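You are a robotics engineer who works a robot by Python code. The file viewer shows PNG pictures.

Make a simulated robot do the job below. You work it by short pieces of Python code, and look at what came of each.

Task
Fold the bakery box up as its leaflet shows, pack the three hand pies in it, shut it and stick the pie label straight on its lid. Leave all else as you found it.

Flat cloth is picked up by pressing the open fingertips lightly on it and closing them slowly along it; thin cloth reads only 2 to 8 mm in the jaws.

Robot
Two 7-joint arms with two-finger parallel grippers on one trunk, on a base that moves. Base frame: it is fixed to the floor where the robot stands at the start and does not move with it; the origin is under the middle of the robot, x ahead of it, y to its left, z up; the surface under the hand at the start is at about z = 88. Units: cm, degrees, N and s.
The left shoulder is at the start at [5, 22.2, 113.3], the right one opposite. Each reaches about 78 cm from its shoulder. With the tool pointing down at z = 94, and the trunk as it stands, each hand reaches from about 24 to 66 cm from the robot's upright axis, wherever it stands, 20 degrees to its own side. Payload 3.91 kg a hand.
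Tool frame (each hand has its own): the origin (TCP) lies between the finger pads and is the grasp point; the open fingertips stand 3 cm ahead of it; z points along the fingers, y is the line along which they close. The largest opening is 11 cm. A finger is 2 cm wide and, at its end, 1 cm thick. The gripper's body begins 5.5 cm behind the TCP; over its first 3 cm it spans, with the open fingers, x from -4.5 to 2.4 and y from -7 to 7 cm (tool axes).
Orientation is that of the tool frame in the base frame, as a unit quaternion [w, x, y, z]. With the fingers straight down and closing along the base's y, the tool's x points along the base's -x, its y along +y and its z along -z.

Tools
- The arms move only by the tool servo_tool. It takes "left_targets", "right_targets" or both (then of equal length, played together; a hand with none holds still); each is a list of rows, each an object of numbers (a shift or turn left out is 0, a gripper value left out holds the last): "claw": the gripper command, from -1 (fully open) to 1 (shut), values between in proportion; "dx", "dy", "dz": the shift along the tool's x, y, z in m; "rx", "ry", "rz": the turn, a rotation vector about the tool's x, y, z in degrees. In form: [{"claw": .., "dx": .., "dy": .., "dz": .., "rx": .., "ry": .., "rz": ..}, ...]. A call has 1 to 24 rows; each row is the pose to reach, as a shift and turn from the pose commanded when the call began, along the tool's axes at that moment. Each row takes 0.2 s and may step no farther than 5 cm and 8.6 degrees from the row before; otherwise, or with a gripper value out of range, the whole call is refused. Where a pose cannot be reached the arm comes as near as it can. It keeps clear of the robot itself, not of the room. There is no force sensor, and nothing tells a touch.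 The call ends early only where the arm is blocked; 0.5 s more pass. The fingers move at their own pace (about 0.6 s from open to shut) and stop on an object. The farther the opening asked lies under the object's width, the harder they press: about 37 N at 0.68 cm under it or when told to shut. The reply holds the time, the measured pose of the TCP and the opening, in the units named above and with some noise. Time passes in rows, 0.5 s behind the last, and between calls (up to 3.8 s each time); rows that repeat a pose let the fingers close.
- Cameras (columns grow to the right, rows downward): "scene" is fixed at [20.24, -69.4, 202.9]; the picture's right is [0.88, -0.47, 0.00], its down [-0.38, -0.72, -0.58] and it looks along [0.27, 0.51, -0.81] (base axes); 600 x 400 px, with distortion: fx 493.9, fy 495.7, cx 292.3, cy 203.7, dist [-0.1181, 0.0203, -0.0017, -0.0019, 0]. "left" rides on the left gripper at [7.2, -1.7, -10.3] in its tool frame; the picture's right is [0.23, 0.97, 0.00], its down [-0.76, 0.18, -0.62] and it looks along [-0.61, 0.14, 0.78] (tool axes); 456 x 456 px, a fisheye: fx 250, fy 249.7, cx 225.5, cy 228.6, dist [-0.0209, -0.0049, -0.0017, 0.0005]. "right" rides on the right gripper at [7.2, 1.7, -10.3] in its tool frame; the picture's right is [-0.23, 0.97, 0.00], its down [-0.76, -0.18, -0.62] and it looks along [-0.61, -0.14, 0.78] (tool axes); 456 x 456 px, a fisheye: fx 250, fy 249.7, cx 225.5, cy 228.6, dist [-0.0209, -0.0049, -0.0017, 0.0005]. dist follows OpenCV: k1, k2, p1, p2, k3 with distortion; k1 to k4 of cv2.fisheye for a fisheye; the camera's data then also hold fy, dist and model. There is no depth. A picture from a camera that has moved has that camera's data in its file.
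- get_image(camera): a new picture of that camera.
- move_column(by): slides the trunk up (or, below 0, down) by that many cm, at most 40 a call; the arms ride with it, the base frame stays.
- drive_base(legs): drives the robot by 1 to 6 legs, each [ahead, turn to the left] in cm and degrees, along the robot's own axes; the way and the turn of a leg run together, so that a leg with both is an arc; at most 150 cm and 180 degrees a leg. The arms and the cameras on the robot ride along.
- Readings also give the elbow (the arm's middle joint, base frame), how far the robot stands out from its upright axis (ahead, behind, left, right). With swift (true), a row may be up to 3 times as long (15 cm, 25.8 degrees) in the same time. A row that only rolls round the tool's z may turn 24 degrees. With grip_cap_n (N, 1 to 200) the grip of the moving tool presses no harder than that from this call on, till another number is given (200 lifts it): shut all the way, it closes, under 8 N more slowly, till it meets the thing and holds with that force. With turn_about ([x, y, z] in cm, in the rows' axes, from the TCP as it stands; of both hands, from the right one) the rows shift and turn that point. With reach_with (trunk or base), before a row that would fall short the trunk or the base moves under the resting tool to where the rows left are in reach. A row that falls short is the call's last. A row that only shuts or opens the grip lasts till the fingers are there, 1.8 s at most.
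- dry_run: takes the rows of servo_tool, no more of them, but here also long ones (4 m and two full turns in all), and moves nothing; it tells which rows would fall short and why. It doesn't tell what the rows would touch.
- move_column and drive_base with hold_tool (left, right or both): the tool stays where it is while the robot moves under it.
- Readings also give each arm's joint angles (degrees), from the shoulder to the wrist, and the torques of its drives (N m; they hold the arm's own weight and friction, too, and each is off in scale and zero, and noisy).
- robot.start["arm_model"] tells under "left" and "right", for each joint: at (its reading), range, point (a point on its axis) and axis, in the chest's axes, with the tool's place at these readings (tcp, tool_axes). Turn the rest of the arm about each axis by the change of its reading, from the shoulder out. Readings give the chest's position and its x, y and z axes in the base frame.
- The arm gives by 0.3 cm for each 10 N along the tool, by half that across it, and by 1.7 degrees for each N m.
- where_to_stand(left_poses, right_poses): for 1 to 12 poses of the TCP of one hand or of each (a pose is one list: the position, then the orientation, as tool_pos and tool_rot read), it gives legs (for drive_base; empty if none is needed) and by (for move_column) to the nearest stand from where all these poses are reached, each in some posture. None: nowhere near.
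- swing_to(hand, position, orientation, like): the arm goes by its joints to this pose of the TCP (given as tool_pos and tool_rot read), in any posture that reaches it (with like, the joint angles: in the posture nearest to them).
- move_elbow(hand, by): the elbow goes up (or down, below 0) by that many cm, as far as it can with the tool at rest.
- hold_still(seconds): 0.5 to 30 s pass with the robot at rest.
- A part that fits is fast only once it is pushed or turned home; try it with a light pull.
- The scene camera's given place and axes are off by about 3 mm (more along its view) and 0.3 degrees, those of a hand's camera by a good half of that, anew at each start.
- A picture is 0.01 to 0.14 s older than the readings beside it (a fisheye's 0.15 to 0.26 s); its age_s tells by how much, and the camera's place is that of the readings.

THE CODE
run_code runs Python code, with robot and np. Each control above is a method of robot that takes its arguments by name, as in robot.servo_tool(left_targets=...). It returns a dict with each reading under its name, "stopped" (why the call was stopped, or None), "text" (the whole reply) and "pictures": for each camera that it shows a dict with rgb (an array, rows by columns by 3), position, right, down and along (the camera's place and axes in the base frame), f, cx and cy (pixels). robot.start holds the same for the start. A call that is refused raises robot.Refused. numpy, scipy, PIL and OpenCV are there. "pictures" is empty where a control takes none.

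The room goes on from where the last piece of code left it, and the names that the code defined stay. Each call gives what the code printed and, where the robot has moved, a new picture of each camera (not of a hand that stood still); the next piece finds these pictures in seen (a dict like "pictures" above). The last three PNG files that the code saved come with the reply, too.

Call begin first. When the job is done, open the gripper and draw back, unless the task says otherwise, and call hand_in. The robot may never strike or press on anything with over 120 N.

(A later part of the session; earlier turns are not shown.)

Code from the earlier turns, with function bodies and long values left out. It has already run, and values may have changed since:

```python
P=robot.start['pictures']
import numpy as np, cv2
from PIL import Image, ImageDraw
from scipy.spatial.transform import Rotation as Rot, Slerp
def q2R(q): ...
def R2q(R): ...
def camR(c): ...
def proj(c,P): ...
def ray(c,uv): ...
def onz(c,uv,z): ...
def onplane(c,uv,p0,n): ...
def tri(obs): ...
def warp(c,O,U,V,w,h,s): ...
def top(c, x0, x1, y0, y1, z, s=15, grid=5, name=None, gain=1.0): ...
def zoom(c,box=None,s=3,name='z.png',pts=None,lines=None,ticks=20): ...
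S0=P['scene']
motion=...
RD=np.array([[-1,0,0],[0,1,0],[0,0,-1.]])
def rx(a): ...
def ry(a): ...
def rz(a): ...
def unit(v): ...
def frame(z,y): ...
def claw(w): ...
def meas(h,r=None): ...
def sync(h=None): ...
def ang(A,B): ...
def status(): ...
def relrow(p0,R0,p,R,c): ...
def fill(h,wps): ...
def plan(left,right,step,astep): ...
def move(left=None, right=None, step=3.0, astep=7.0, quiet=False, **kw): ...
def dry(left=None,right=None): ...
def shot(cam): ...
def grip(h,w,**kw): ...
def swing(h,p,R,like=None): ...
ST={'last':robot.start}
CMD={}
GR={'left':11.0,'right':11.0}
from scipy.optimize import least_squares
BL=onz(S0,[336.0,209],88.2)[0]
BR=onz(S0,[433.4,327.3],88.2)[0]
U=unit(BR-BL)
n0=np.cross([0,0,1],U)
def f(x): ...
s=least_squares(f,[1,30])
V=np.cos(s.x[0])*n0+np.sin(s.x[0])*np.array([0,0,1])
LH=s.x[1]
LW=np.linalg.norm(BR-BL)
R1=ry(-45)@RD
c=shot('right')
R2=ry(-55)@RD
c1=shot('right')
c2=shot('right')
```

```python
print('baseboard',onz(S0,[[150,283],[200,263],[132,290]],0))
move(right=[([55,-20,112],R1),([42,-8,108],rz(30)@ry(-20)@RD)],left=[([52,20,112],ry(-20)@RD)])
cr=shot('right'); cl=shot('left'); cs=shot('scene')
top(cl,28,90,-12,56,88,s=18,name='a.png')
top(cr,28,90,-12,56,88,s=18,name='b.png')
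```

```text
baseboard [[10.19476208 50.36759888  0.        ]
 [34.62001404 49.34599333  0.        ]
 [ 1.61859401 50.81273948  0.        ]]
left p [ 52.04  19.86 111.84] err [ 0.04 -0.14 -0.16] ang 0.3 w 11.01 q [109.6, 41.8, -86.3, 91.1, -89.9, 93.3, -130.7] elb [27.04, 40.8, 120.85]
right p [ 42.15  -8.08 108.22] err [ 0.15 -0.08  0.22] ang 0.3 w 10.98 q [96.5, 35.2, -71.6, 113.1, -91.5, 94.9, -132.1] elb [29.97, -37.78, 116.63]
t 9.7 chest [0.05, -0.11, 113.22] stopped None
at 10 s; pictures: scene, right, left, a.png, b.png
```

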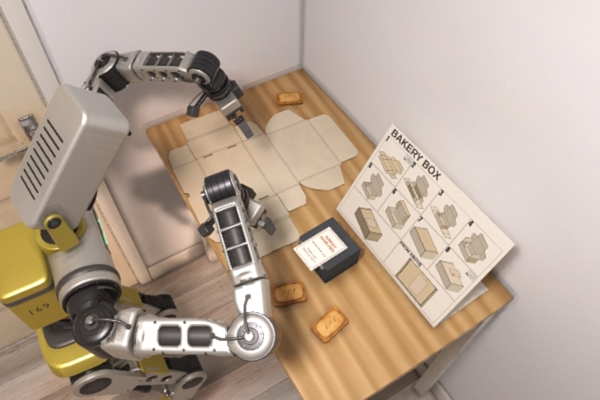

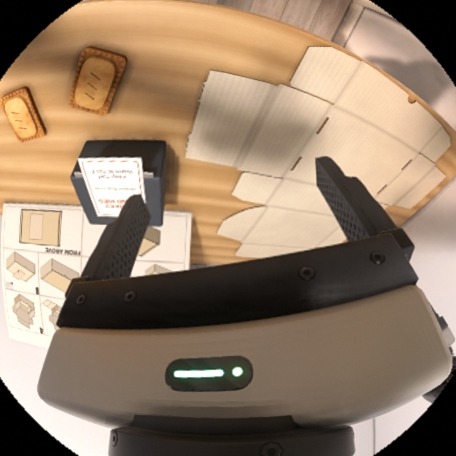

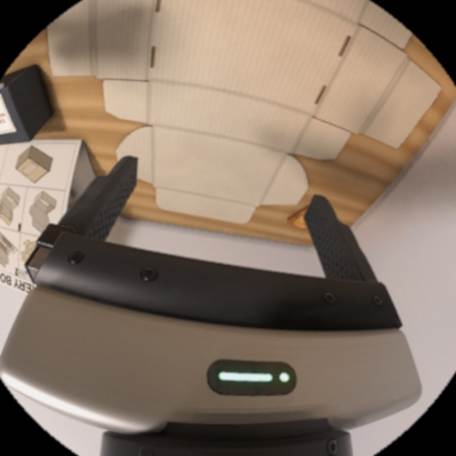

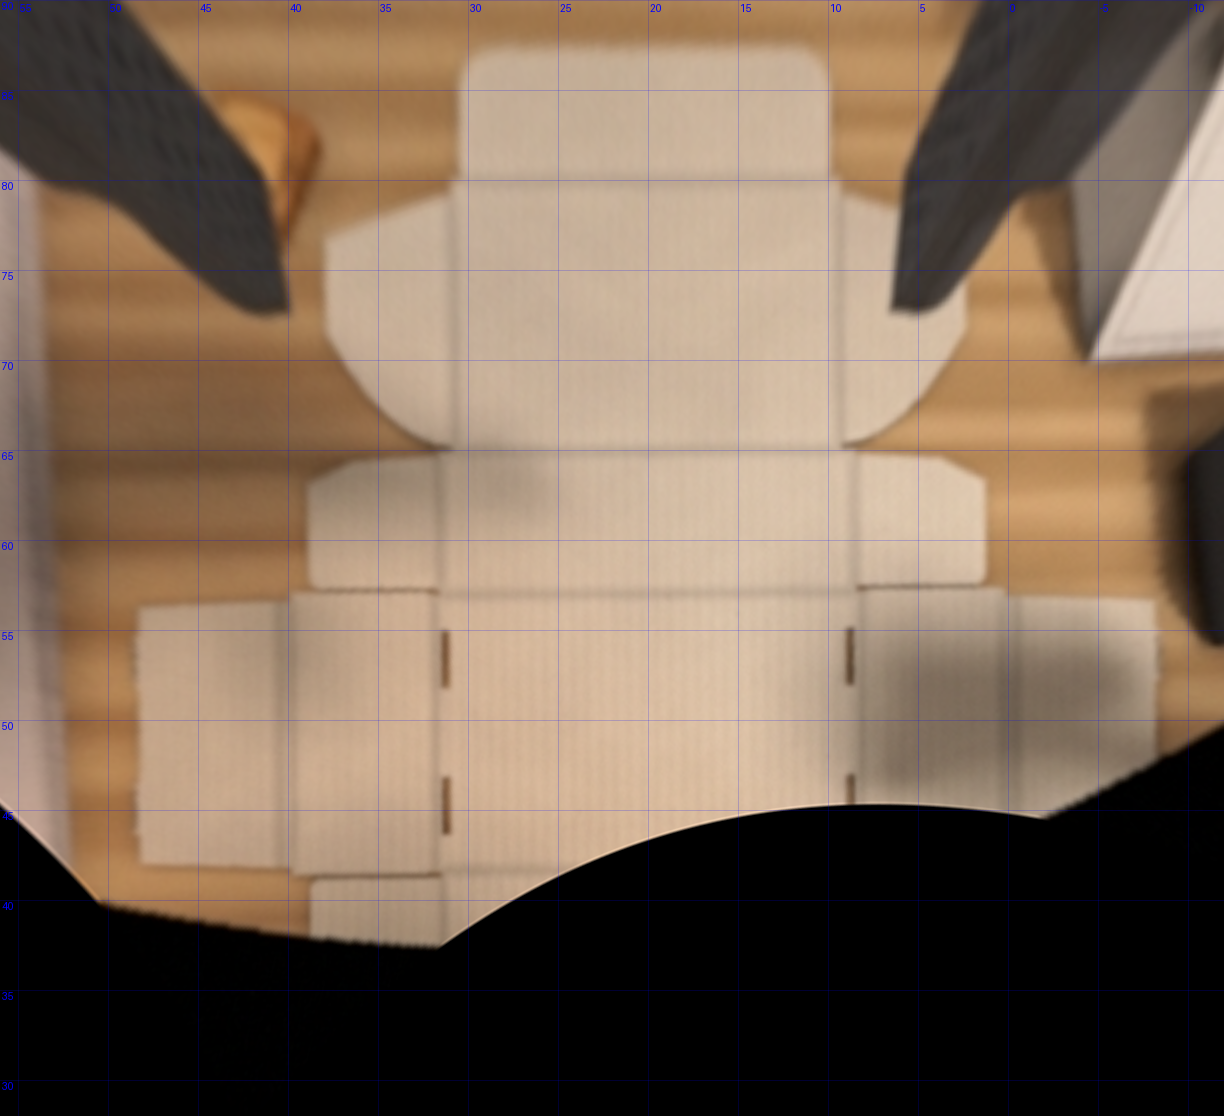

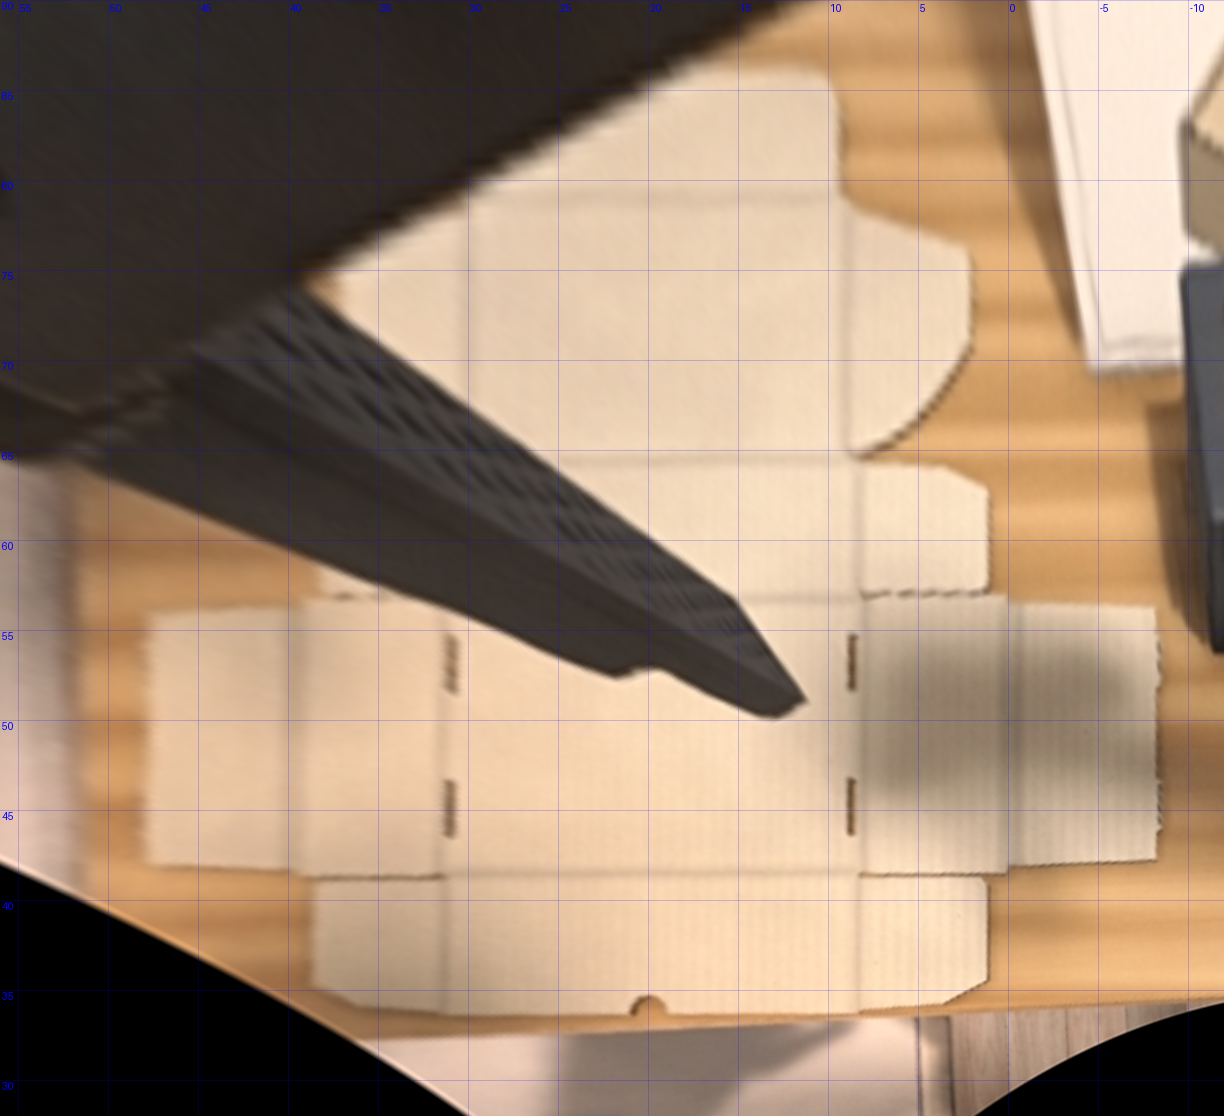

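```python
print(ST['last']['text'])
top(S0,-20,60,20,80,0,s=12,name='a.png')
top(P['left'],-20,60,20,80,0,s=12,name='b.png')
zoom(cs,(170,40,330,260),6,'c.png')
```

```text
time_s: 9.7
left_tool_pos: [52.04, 19.86, 111.84]
left_tool_rot: [0.172, 0.0, 0.985, -0.002]
left_gripper_width: 11.01
left_joint angles: [109.6, 41.8, -86.3, 91.1, -89.9, 93.3, -130.7]
left_joint torques: [11.47, -1.2, 5.17, -1.17, -0.22, -0.14, 0.01]
left_elbow: [27.04, 40.8, 120.85]
right_tool_pos: [42.15, -8.08, 108.22]
right_tool_rot: [0.17, -0.255, 0.951, 0.044]
right_gripper_width: 10.98
right_joint angles: [96.5, 35.2, -71.6, 113.1, -91.5, 94.9, -132.1]
right_joint torques: [10.72, 0.54, 5.62, -0.33, -0.32, -0.32, 0.0]
right_elbow: [29.97, -37.78, 116.63]
left joints allow a turn about the tool's z of: [40.0, -300.0]
right joints allow a turn about the tool's z of: [300.0, -40.0]
trunk travel left (down, up): [-37.5, 10.7]
robot x, y, heading: [0.15, -0.21, 0.2]
stands out: [54.2, 29.3, 47.0, 44.4]
chest position: [0.05, -0.11, 113.22]
chest axes: [[1.0, 0.0, 0.0], [0.0, 1.0, 0.0], [0.0, 0.0, 1.0]]
at 10 s; pictures: a.png, b.png, c.png
```

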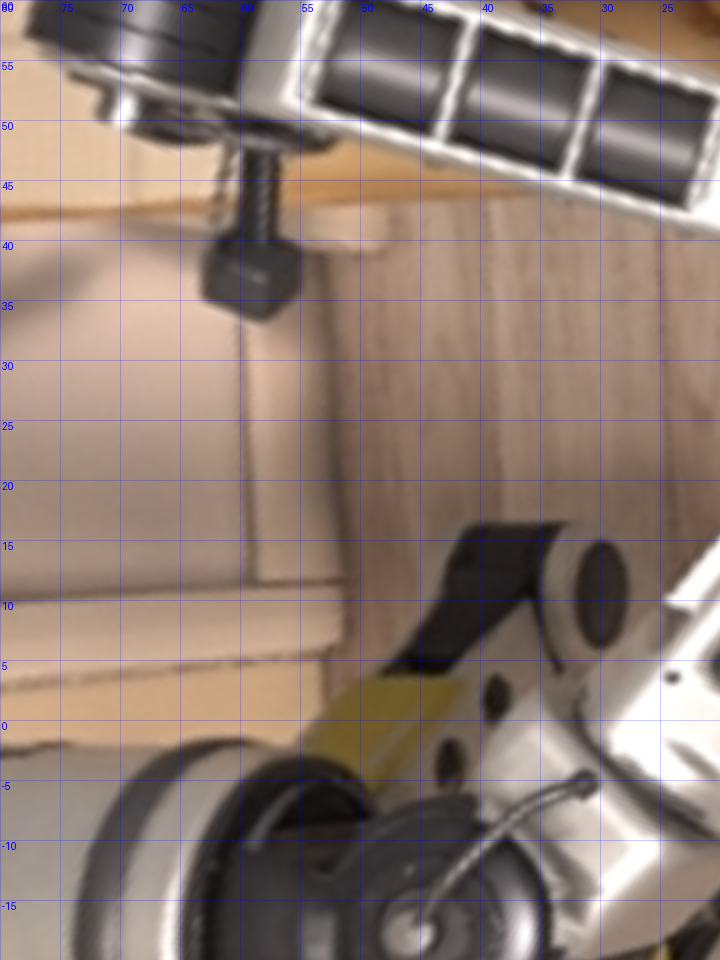

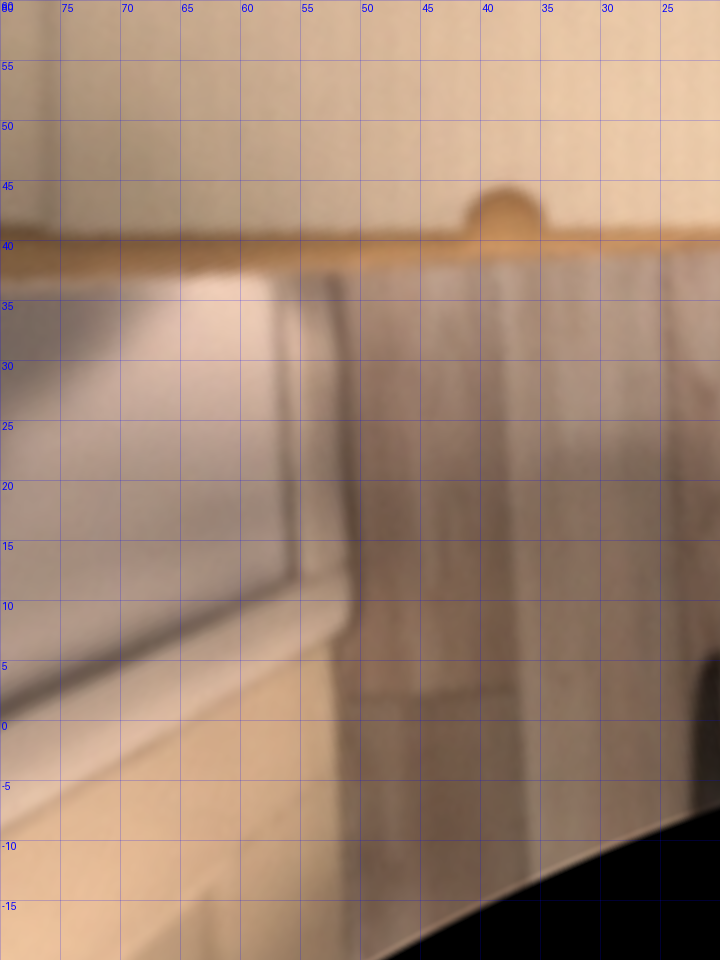

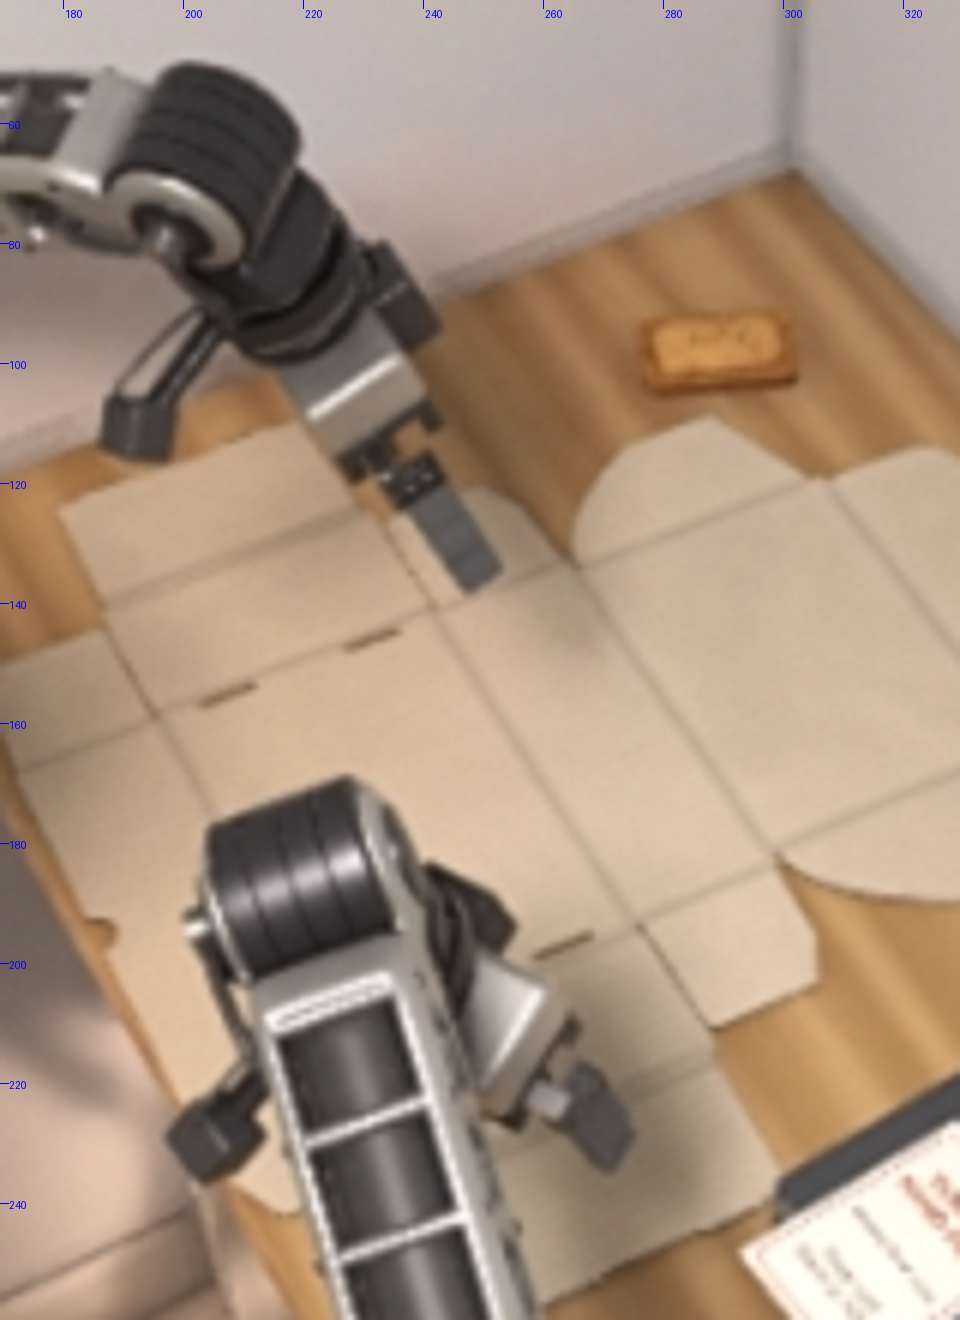

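```python
kin = r'''
AM=robot.start['arm_model']
def _rod(a,t):
    K=np.array([[0,-a[2],a[1]],[a[2],0,-a[0]],[-a[1],a[0],0]]); return np.eye(3)+np.sin(t)*K+(1-np.cos(t))*K@K
def fk(h,q,chest=None):
    m=AM[h]; R=np.eye(3); t=np.zeros(3); pts=[]; axs=[]
    if chest is None:
        C=np.array(ST['last']['chest position'],float); CR=np.array(ST['last']['chest axes'],float).T
    else: C,CR=chest
    for i in range(7):
        a=unit(m['axis'][i]); p=np.array(m['point'][i]); pts.append(C+CR@(R@p+t)); axs.append(CR@R@a)
        Ri=_rod(a,np.radians(q[i]-m['at'][i])); t=t+R@(p-Ri@p); R=R@Ri
    return C+CR@(R@np.array(m['tcp'])+t), CR@R@np.array(m['tool_axes']).T, np.array(pts), np.array(axs)
def ik(h,p,R,q0,chest=None,it=60):
    q=np.array(q0,float); rg=np.array(AM[h]['range'])
    for k in range(it):
        pp,RR,pts,axs=fk(h,q,chest)
        e=np.r_[np.array(p)-pp,20*Rot.from_matrix(R@RR.T).as_rotvec()]
        if np.linalg.norm(e)<0.02: break
        J=np.vstack([np.cross(axs,pp-pts).T,20*axs.T]); free=np.ones(7)
        for _ in range(3):
            Jf=J*free; dq=np.degrees(Jf.T@np.linalg.solve(Jf@Jf.T+1.0*np.eye(6),e))
            bad=((q<=rg[:,0]+1e-6)&(dq<0))|((q>=rg[:,1]-1e-6)&(dq>0))
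            if not bad.any(): break
            free[bad]=0
        dq*=min(1,15/np.abs(dq).max()); q=np.clip(q+dq,rg[:,0],rg[:,1])
    return q,float(np.linalg.norm(e)),pts[3]
def qnow(h): return np.array(ST['last'][h+'_joint angles'],float)
def simpath(h,wps,q0=None,chest=None,start=None):
    q=qnow(h) if q0 is None else q0
    save=CMD[h]
    if start is not None: CMD[h]=start
    try:
        for w in wps:
            rows=plan([w] if h=='left' else None,[w] if h=='right' else None,3,7)[h]; em=0; ey=-99
            for p,R,g in rows:
                q,e,el=ik(h,p,R,q,chest); em=max(em,e); ey=max(ey,el[1])
            CMD[h]=rows[-1][:2]
            print(h,np.round(p,1),'err %.2f'%em,'q',q.round(0),'elbow',el.round(0),'maxy %.0f'%ey)
    finally: CMD[h]=save
    return q
'''
open('kin.py','w').write(kin); exec(kin)
for h in ['left','right']:
    p,R,pts,axs=fk(h,qnow(h)); print(p,meas(h)[0],ang(R,meas(h)[1]),pts[3],pts[5])
RL=rz(-90)@RD
RR=rz(90)@ry(-55)@RD
simpath('left',[([46,14,106],RL)])
simpath('right',[([44,0,111],RR)])
```

```text
[ 52.06738537  19.87421329 111.90674883] [ 52.04  19.86 111.84] 0.10559697598562176 [ 27.16084006  40.46238567 121.23136133] [ 45.62361044  19.97946137 129.7803907 ]
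[ 42.08020602  -8.10025822 108.25624739] [ 42.15  -8.08 108.22] 0.12810884083255877 [ 30.22266288 -37.94191014 116.72659978] [ 36.39802105 -11.33637015 126.09554302]
left [ 46.  14. 106.] err 10.21 q [  87.   31.  -64.  108.  -91.  115. -172.] elbow [ 31.  36. 115.] maxy 41
right [ 44.   0. 111.] err 9.93 q [  68.   37.  -45.  115.  -96.   68. -172.] elbow [ 27. -42. 110.] maxy -38
at 10 s; pictures: none, as the robot has not moved
```

```python
def tool(az,tilt,roll=0):
    # fingers tilted by 'tilt' from straight down toward azimuth az; roll 0: camera on the upper/far side, closing line horizontal
    return rz(az)@ry(-tilt)@rz(180)@RD@rz(roll)
print(tool(0,30).round(2))
RL=rz(90)@RD
simpath('left',[([46,18,108],RL)])
simpath('right',[([42,-12,112],rz(-60)@RD),([42,-12,112],tool(60,0)@rz(-60)),([42,-10,112],tool(70,0)),([42,0,106],tool(75,60))])
dry(left=[([46,18,108],RL)],right=None)
dry(right=[([42,-12,112],rz(-60)@RD),([42,-10,112],tool(70,10)),([42,0,106],tool(75,60))])
```

```text
[[ 0.87 -0.    0.5 ]
 [-0.   -1.    0.  ]
 [ 0.5  -0.   -0.87]]
left [ 46.  18. 108.] err 0.00 q [108.  40. -89.  92. -75. 101. -36.] elbow [ 28.  40. 121.] maxy 40
right [ 42. -12. 112.] err 0.00 q [104.  31. -75.  96. -75. 111. -51.] elbow [ 31. -36. 120.] maxy -36
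right [ 42. -12. 112.] err 0.00 q [104.  31. -75.  96. -75. 111. -51.] elbow [ 31. -36. 120.] maxy -36
right [ 42. -10. 112.] err 0.01 q [108.  29. -79.  94. -72. 108.  -0.] elbow [ 31. -35. 122.] maxy -35
right [ 42.   0. 106.] err 0.00 q [ 76.  44. -69. 118. -90.  45.  -4.] elbow [ 27. -42. 108.] maxy -36
every row is in reach
every row is in reach
at 10 s; pictures: scene
```

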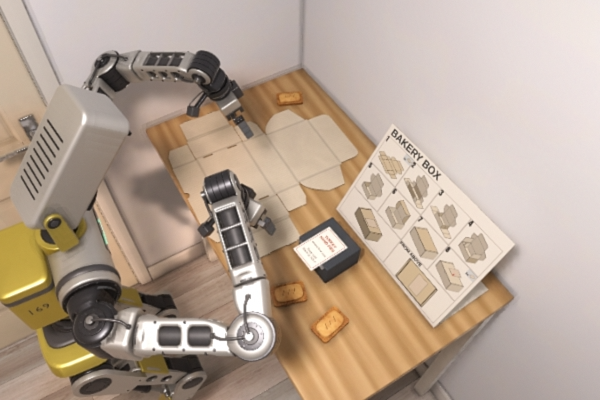

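```python
move(left=[([46,18,108],RL,2.0)],right=[([42,-12,112],rz(-60)@RD),([42,-10,112],tool(70,10)),([44,8,105],tool(85,78))])
c=shot('right')
p,R=meas('left')
# orthographic view in the left tool's y-z plane (x=+1 face)
im=warp(c,p+R@np.array([1,-9,-12]),R[:,1],R[:,2],18,17,45)
im=Image.fromarray(np.clip(255*(im/255.)**0.6,0,255).astype(np.uint8)); d=ImageDraw.Draw(im,'RGBA')
for k in range(-9,10): d.line([((k+9)*45,0),((k+9)*45,800)],fill=(0,0,255,60)); d.text(((k+9)*45+2,2),str(k),fill=(255,0,0,255))
for k in range(-12,6): d.line([(0,(k+12)*45),(900,(k+12)*45)],fill=(0,0,255,60)); d.text((2,(k+12)*45),str(k),fill=(255,0,0,255))
im.save('a.png')
```

```text
left p [ 46.    18.02 107.89] err [ 0.    0.02 -0.11] ang 0.1 w 2.0 q [108.9, 39.6, -91.0, 92.3, -74.7, 100.4, -36.1] elb [28.09, 39.99, 121.28]
right p [ 44.12   8.16 105.1 ] err [0.12 0.16 0.1 ] ang 0.5 w 10.98 q [69.9, 31.3, -73.2, 102.7, -65.6, 27.6, -40.6] elb [30.22, -36.14, 105.06]
t 17.0 chest [0.01, -0.01, 113.4] stopped None
at 17 s; pictures: scene, right, left, a.png
```

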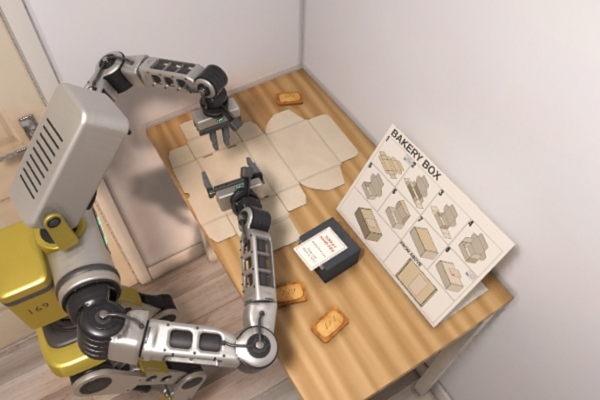

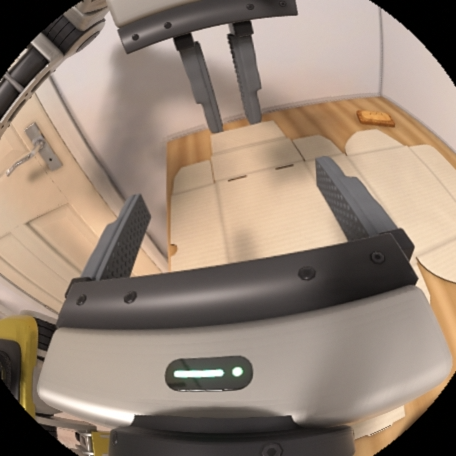

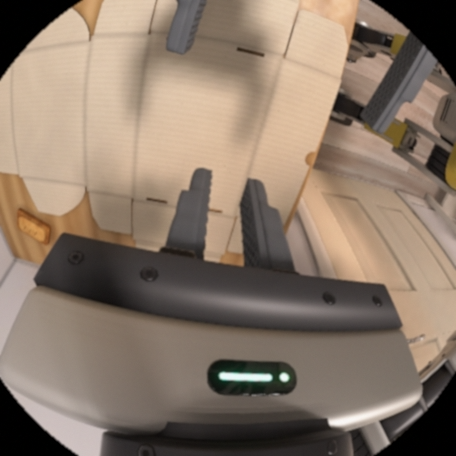

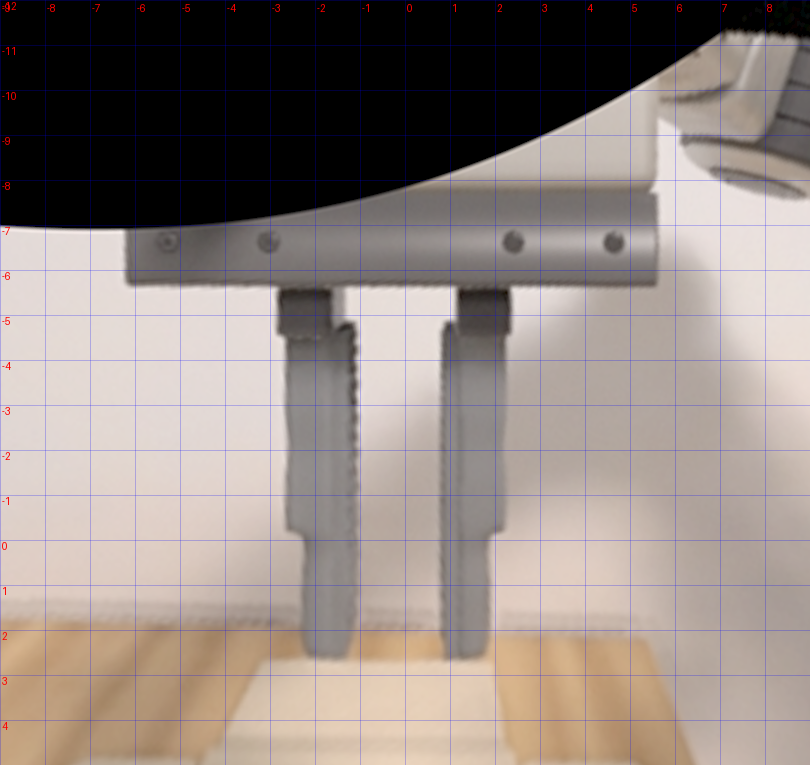

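```python
extra=r'''
def tq(h): return np.array(ST['last'][h+'_joint torques'],float)
def force(h,t0):
    p,R,pts,axs=fk(h,qnow(h)); J=np.cross(axs,p+R[:,2]*2.8-pts)/100
    return -np.linalg.lstsq(J,tq(h)-t0,rcond=None)[0]
def probe(h,d,n,lim=None):
    t0=tq(h); d=np.array(d,float)
    for i in range(n):
        move(**{h:[(CMD[h][0]+d,)]},quiet=True)
        e=meas(h)[0]-CMD[h][0]; F=force(h,t0)
        print(CMD[h][0].round(2),'meas',meas(h)[0],'F',F.round(1))
        if lim and -F@unit(d)>lim: break
'''
open('extra.py','w').write(extra); exec(extra)
move(right=[([42,-2,104],tool(80,70))])
move(left=[([47,20,93],RL,0.0),([47,20,92.0],)],step=2)
probe('left',[0,0,-0.15],12,lim=7)
```

```text
left p [ 46.01  18.02 107.89] err [ 0.01  0.02 -0.11] ang 0.1 w 2.0 q [109.1, 39.5, -90.9, 92.1, -74.6, 100.6, -36.2] elb [28.11, 39.58, 120.93]
right p [ 41.96  -1.92 103.89] err [-0.04  0.08 -0.11] ang 0.5 w 10.98 q [73.1, 51.6, -75.7, 116.6, -65.9, 30.4, -35.3] elb [24.18, -44.42, 107.82]
t 18.3 chest [0.04, -0.01, 113.24] stopped None
left p [47.   20.04 91.91] err [ 0.    0.04 -0.09] ang 0.3 w 0.0 q [93.4, 43.6, -98.9, 95.9, -88.1, 83.3, -38.0] elb [27.67, 41.34, 114.43]
right p [ 42.06  -1.91 103.91] err [ 0.06  0.09 -0.09] ang 0.6 w 10.98 q [73.1, 51.5, -75.7, 116.3, -65.8, 30.5, -35.5] elb [24.18, -44.42, 107.82]
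t 20.6 chest [0.04, -0.01, 113.29] stopped None
[47.   20.   91.85] meas [46.97 19.97 91.85] F [-0.5 -0.5 -0.1]
[47.  20.  91.7] meas [47.04 19.92 91.66] F [-0.8 -0.   0.6]
[47.   20.   91.55] meas [46.97 19.92 91.58] F [-0.6 -0.1  0.3]
[47.  20.  91.4] meas [47.01 20.01 91.27] F [-0.4  0.   0.3]
[47.   20.   91.25] meas [47.   19.99 91.24] F [1.3 1.5 1.3]
[47.  20.  91.1] meas [46.98 19.96 91.24] F [-1.   0.2  4.5]
[47.   20.   90.95] meas [46.98 19.96 91.23] F [-1.5  0.9  7.9]
at 24 s; pictures: scene, right, left
```

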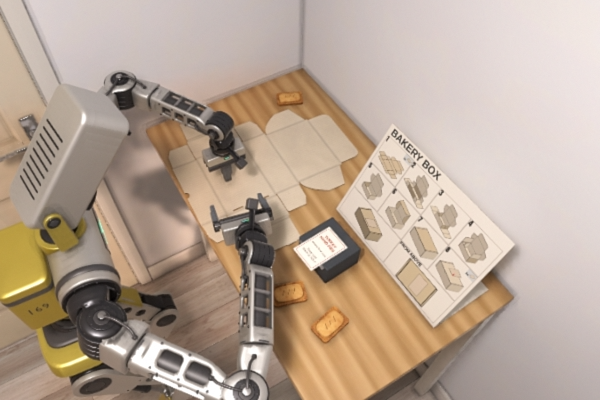

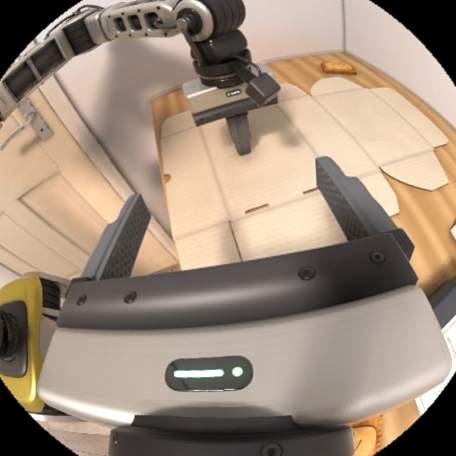

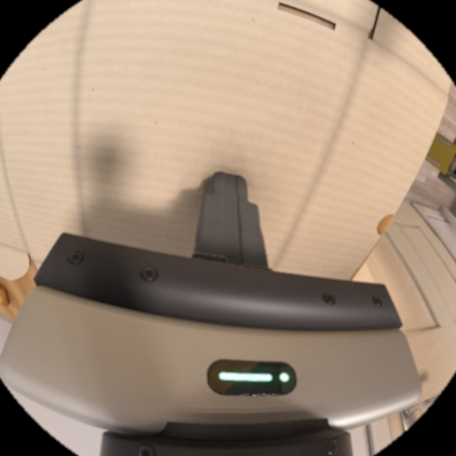

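```python
ZT=91.24
move(left=[([47,20,93],),([49.3,20,93],None,10.0),([49.3,20,91.6],)],right=[([40,-12,106],tool(70,60))],quiet=True)
probe('left',[0,0,-0.15],6,lim=4)
t0=tq('left')
move(left=[(CMD['left'][0]+[-5,-3,0],)],step=0.5)
print(force('left',t0))
top(shot('scene'),22,92,-25,55,88.2,s=10,name='a.png')
```

```text
[49.3  20.   91.45] meas [49.14 19.97 91.36] F [-1.6  1.3  2.4]
[49.3 20.  91.3] meas [49.1  19.92 91.31] F [-1.2  2.   3.2]
[49.3  20.   91.15] meas [49.23 19.97 91.32] F [-2.4  2.2  6.7]
left p [44.42 17.01 91.38] err [0.12 0.01 0.23] ang 0.2 w 9.93 q [92.2, 42.2, -99.3, 102.4, -90.0, 82.0, -30.1] elb [28.54, 40.43, 114.54]
right p [ 40.03 -11.87 106.03] err [0.03 0.13 0.03] ang 0.1 w 10.98 q [79.8, 71.0, -74.6, 126.5, -68.7, 39.4, -23.7] elb [16.39, -49.56, 111.99]
t 29.3 chest [-0.11, -0.06, 113.65] stopped None
[2.31417889 0.6492548  3.91892322]
at 29 s; pictures: scene, right, left, a.png
```

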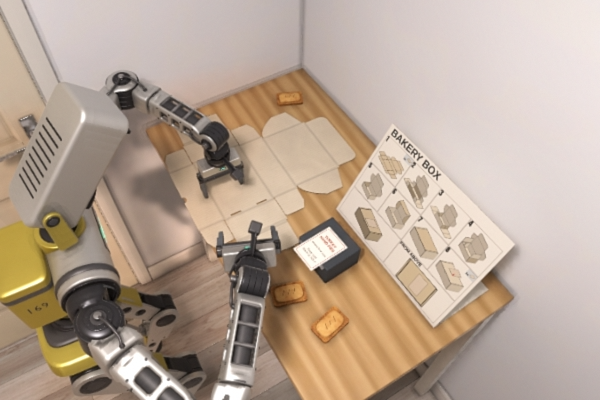

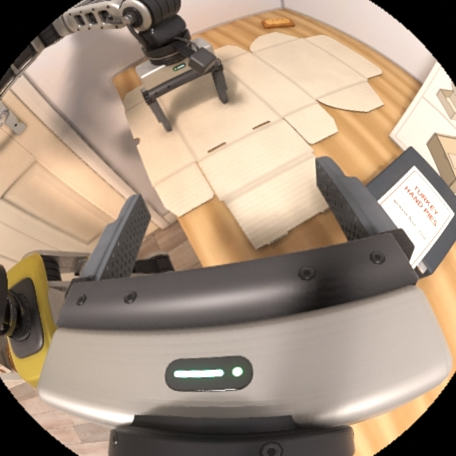

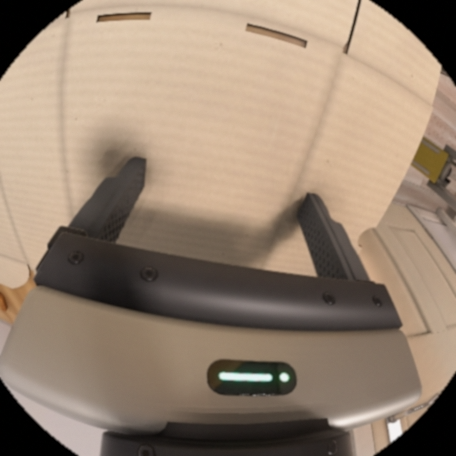

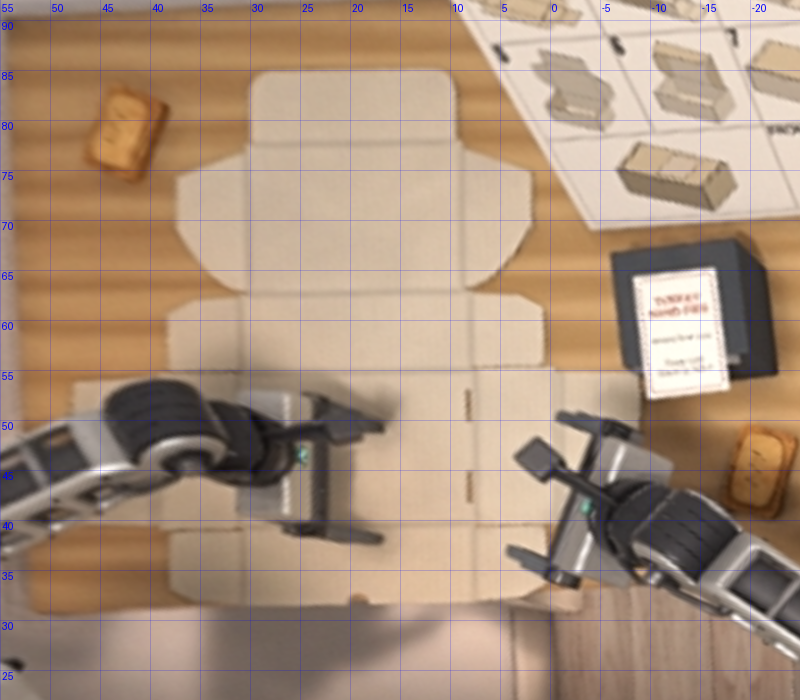

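```python
move(left=[([44.4,17,93],),([48.5,19,93],None,8.0),([48.5,19,91.7],)],quiet=True)
t00=tq('left')
probe('left',[0,0,-0.25],5,lim=14)
for i in range(2):
    move(left=[(CMD['left'][0]+[-1.5,-0.8,0],)],step=0.4,quiet=True)
    print(meas('left')[0],force('left',t00).round(1))
top(shot('scene'),22,92,-25,55,88.2,s=10,name='a.png')
```

```text
[48.5  19.   91.45] meas [48.62 18.98 91.36] F [-1.3  1.2  1.4]
[48.5 19.  91.2] meas [48.63 18.97 91.32] F [-0.4  0.8  3.9]
[48.5  19.   90.95] meas [48.63 18.97 91.32] F [-2.   3.9  9.3]
[48.5 19.  90.7] meas [48.62 18.96 91.31] F [-1.1  3.9 14. ]
[48.5  19.   90.45] meas [48.63 18.96 91.31] F [-3.7  4.9 17.8]
[47.37 18.31 91.35] [ 4.4  5.4 17.3]
[45.98 17.7  91.27] [ 5.   7.2 18. ]
at 35 s; pictures: scene, left, a.png
```

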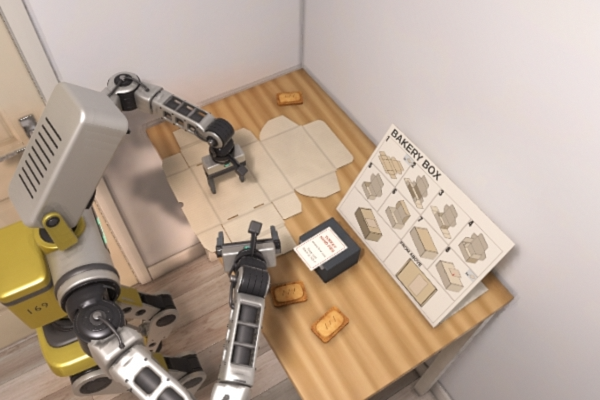

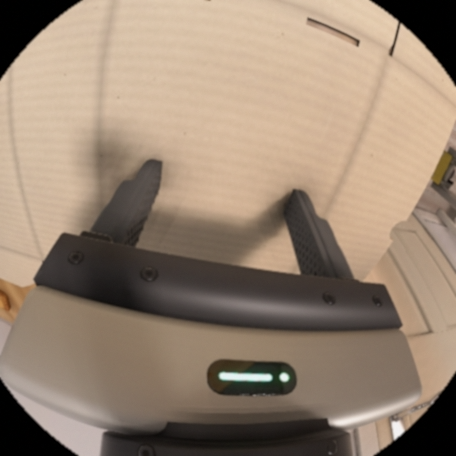

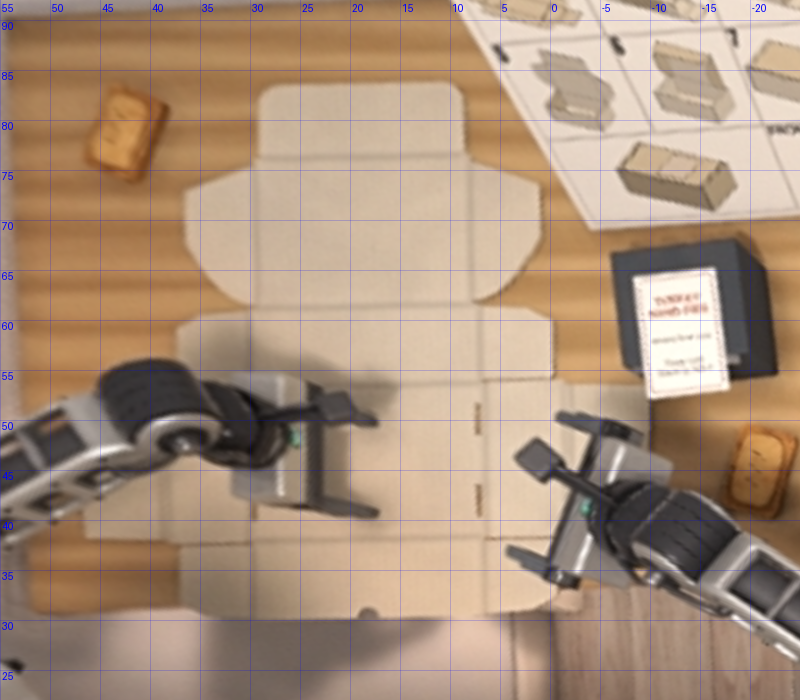

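```python
move(left=[([46,17.7,94],),([46,27,104],None,0)],quiet=True)
move(right=[([44,-6,104],tool(80,30)),([46,-3,96],tool(90,20))])
c1=shot('right')
top(c1,28,66,-14,20,88.25,s=30,grid=2,name='a.png',gain=2)
move(right=[([50,0,104],tool(80,25)),([64,7,98],tool(60,25))])
c2=shot('right')
top(c2,52,86,-4,32,88.25,s=28,grid=2,name='b.png',gain=2)
```

```text
left p [ 45.97  27.02 103.99] err [-0.03  0.02 -0.01] ang 0.4 w 0.0 q [105.8, 53.1, -93.5, 95.4, -79.5, 98.4, -47.1] elb [23.73, 45.03, 118.6]
right p [46.14 -2.95 96.24] err [0.14 0.05 0.24] ang 0.3 w 10.98 q [91.1, 28.5, -90.0, 93.5, -80.3, 72.7, -26.4] elb [31.95, -34.65, 113.94]
t 39.2 chest [0.02, -0.07, 113.36] stopped None
left p [ 45.98  27.01 103.98] err [-0.02  0.01 -0.02] ang 0.4 w 0.0 q [105.8, 53.1, -93.5, 95.4, -79.5, 98.4, -47.1] elb [23.73, 45.03, 118.6]
right p [63.35  6.67 98.4 ] err [-0.65 -0.33  0.4 ] ang 1.1 w 10.98 q [91.9, -14.8, -86.1, 14.5, -79.2, 71.2, -33.8] elb [33.15, -13.03, 114.5]
t 41.7 chest [0.03, -0.08, 113.36] stopped None
at 42 s; pictures: scene, right, left, a.png, b.png
```

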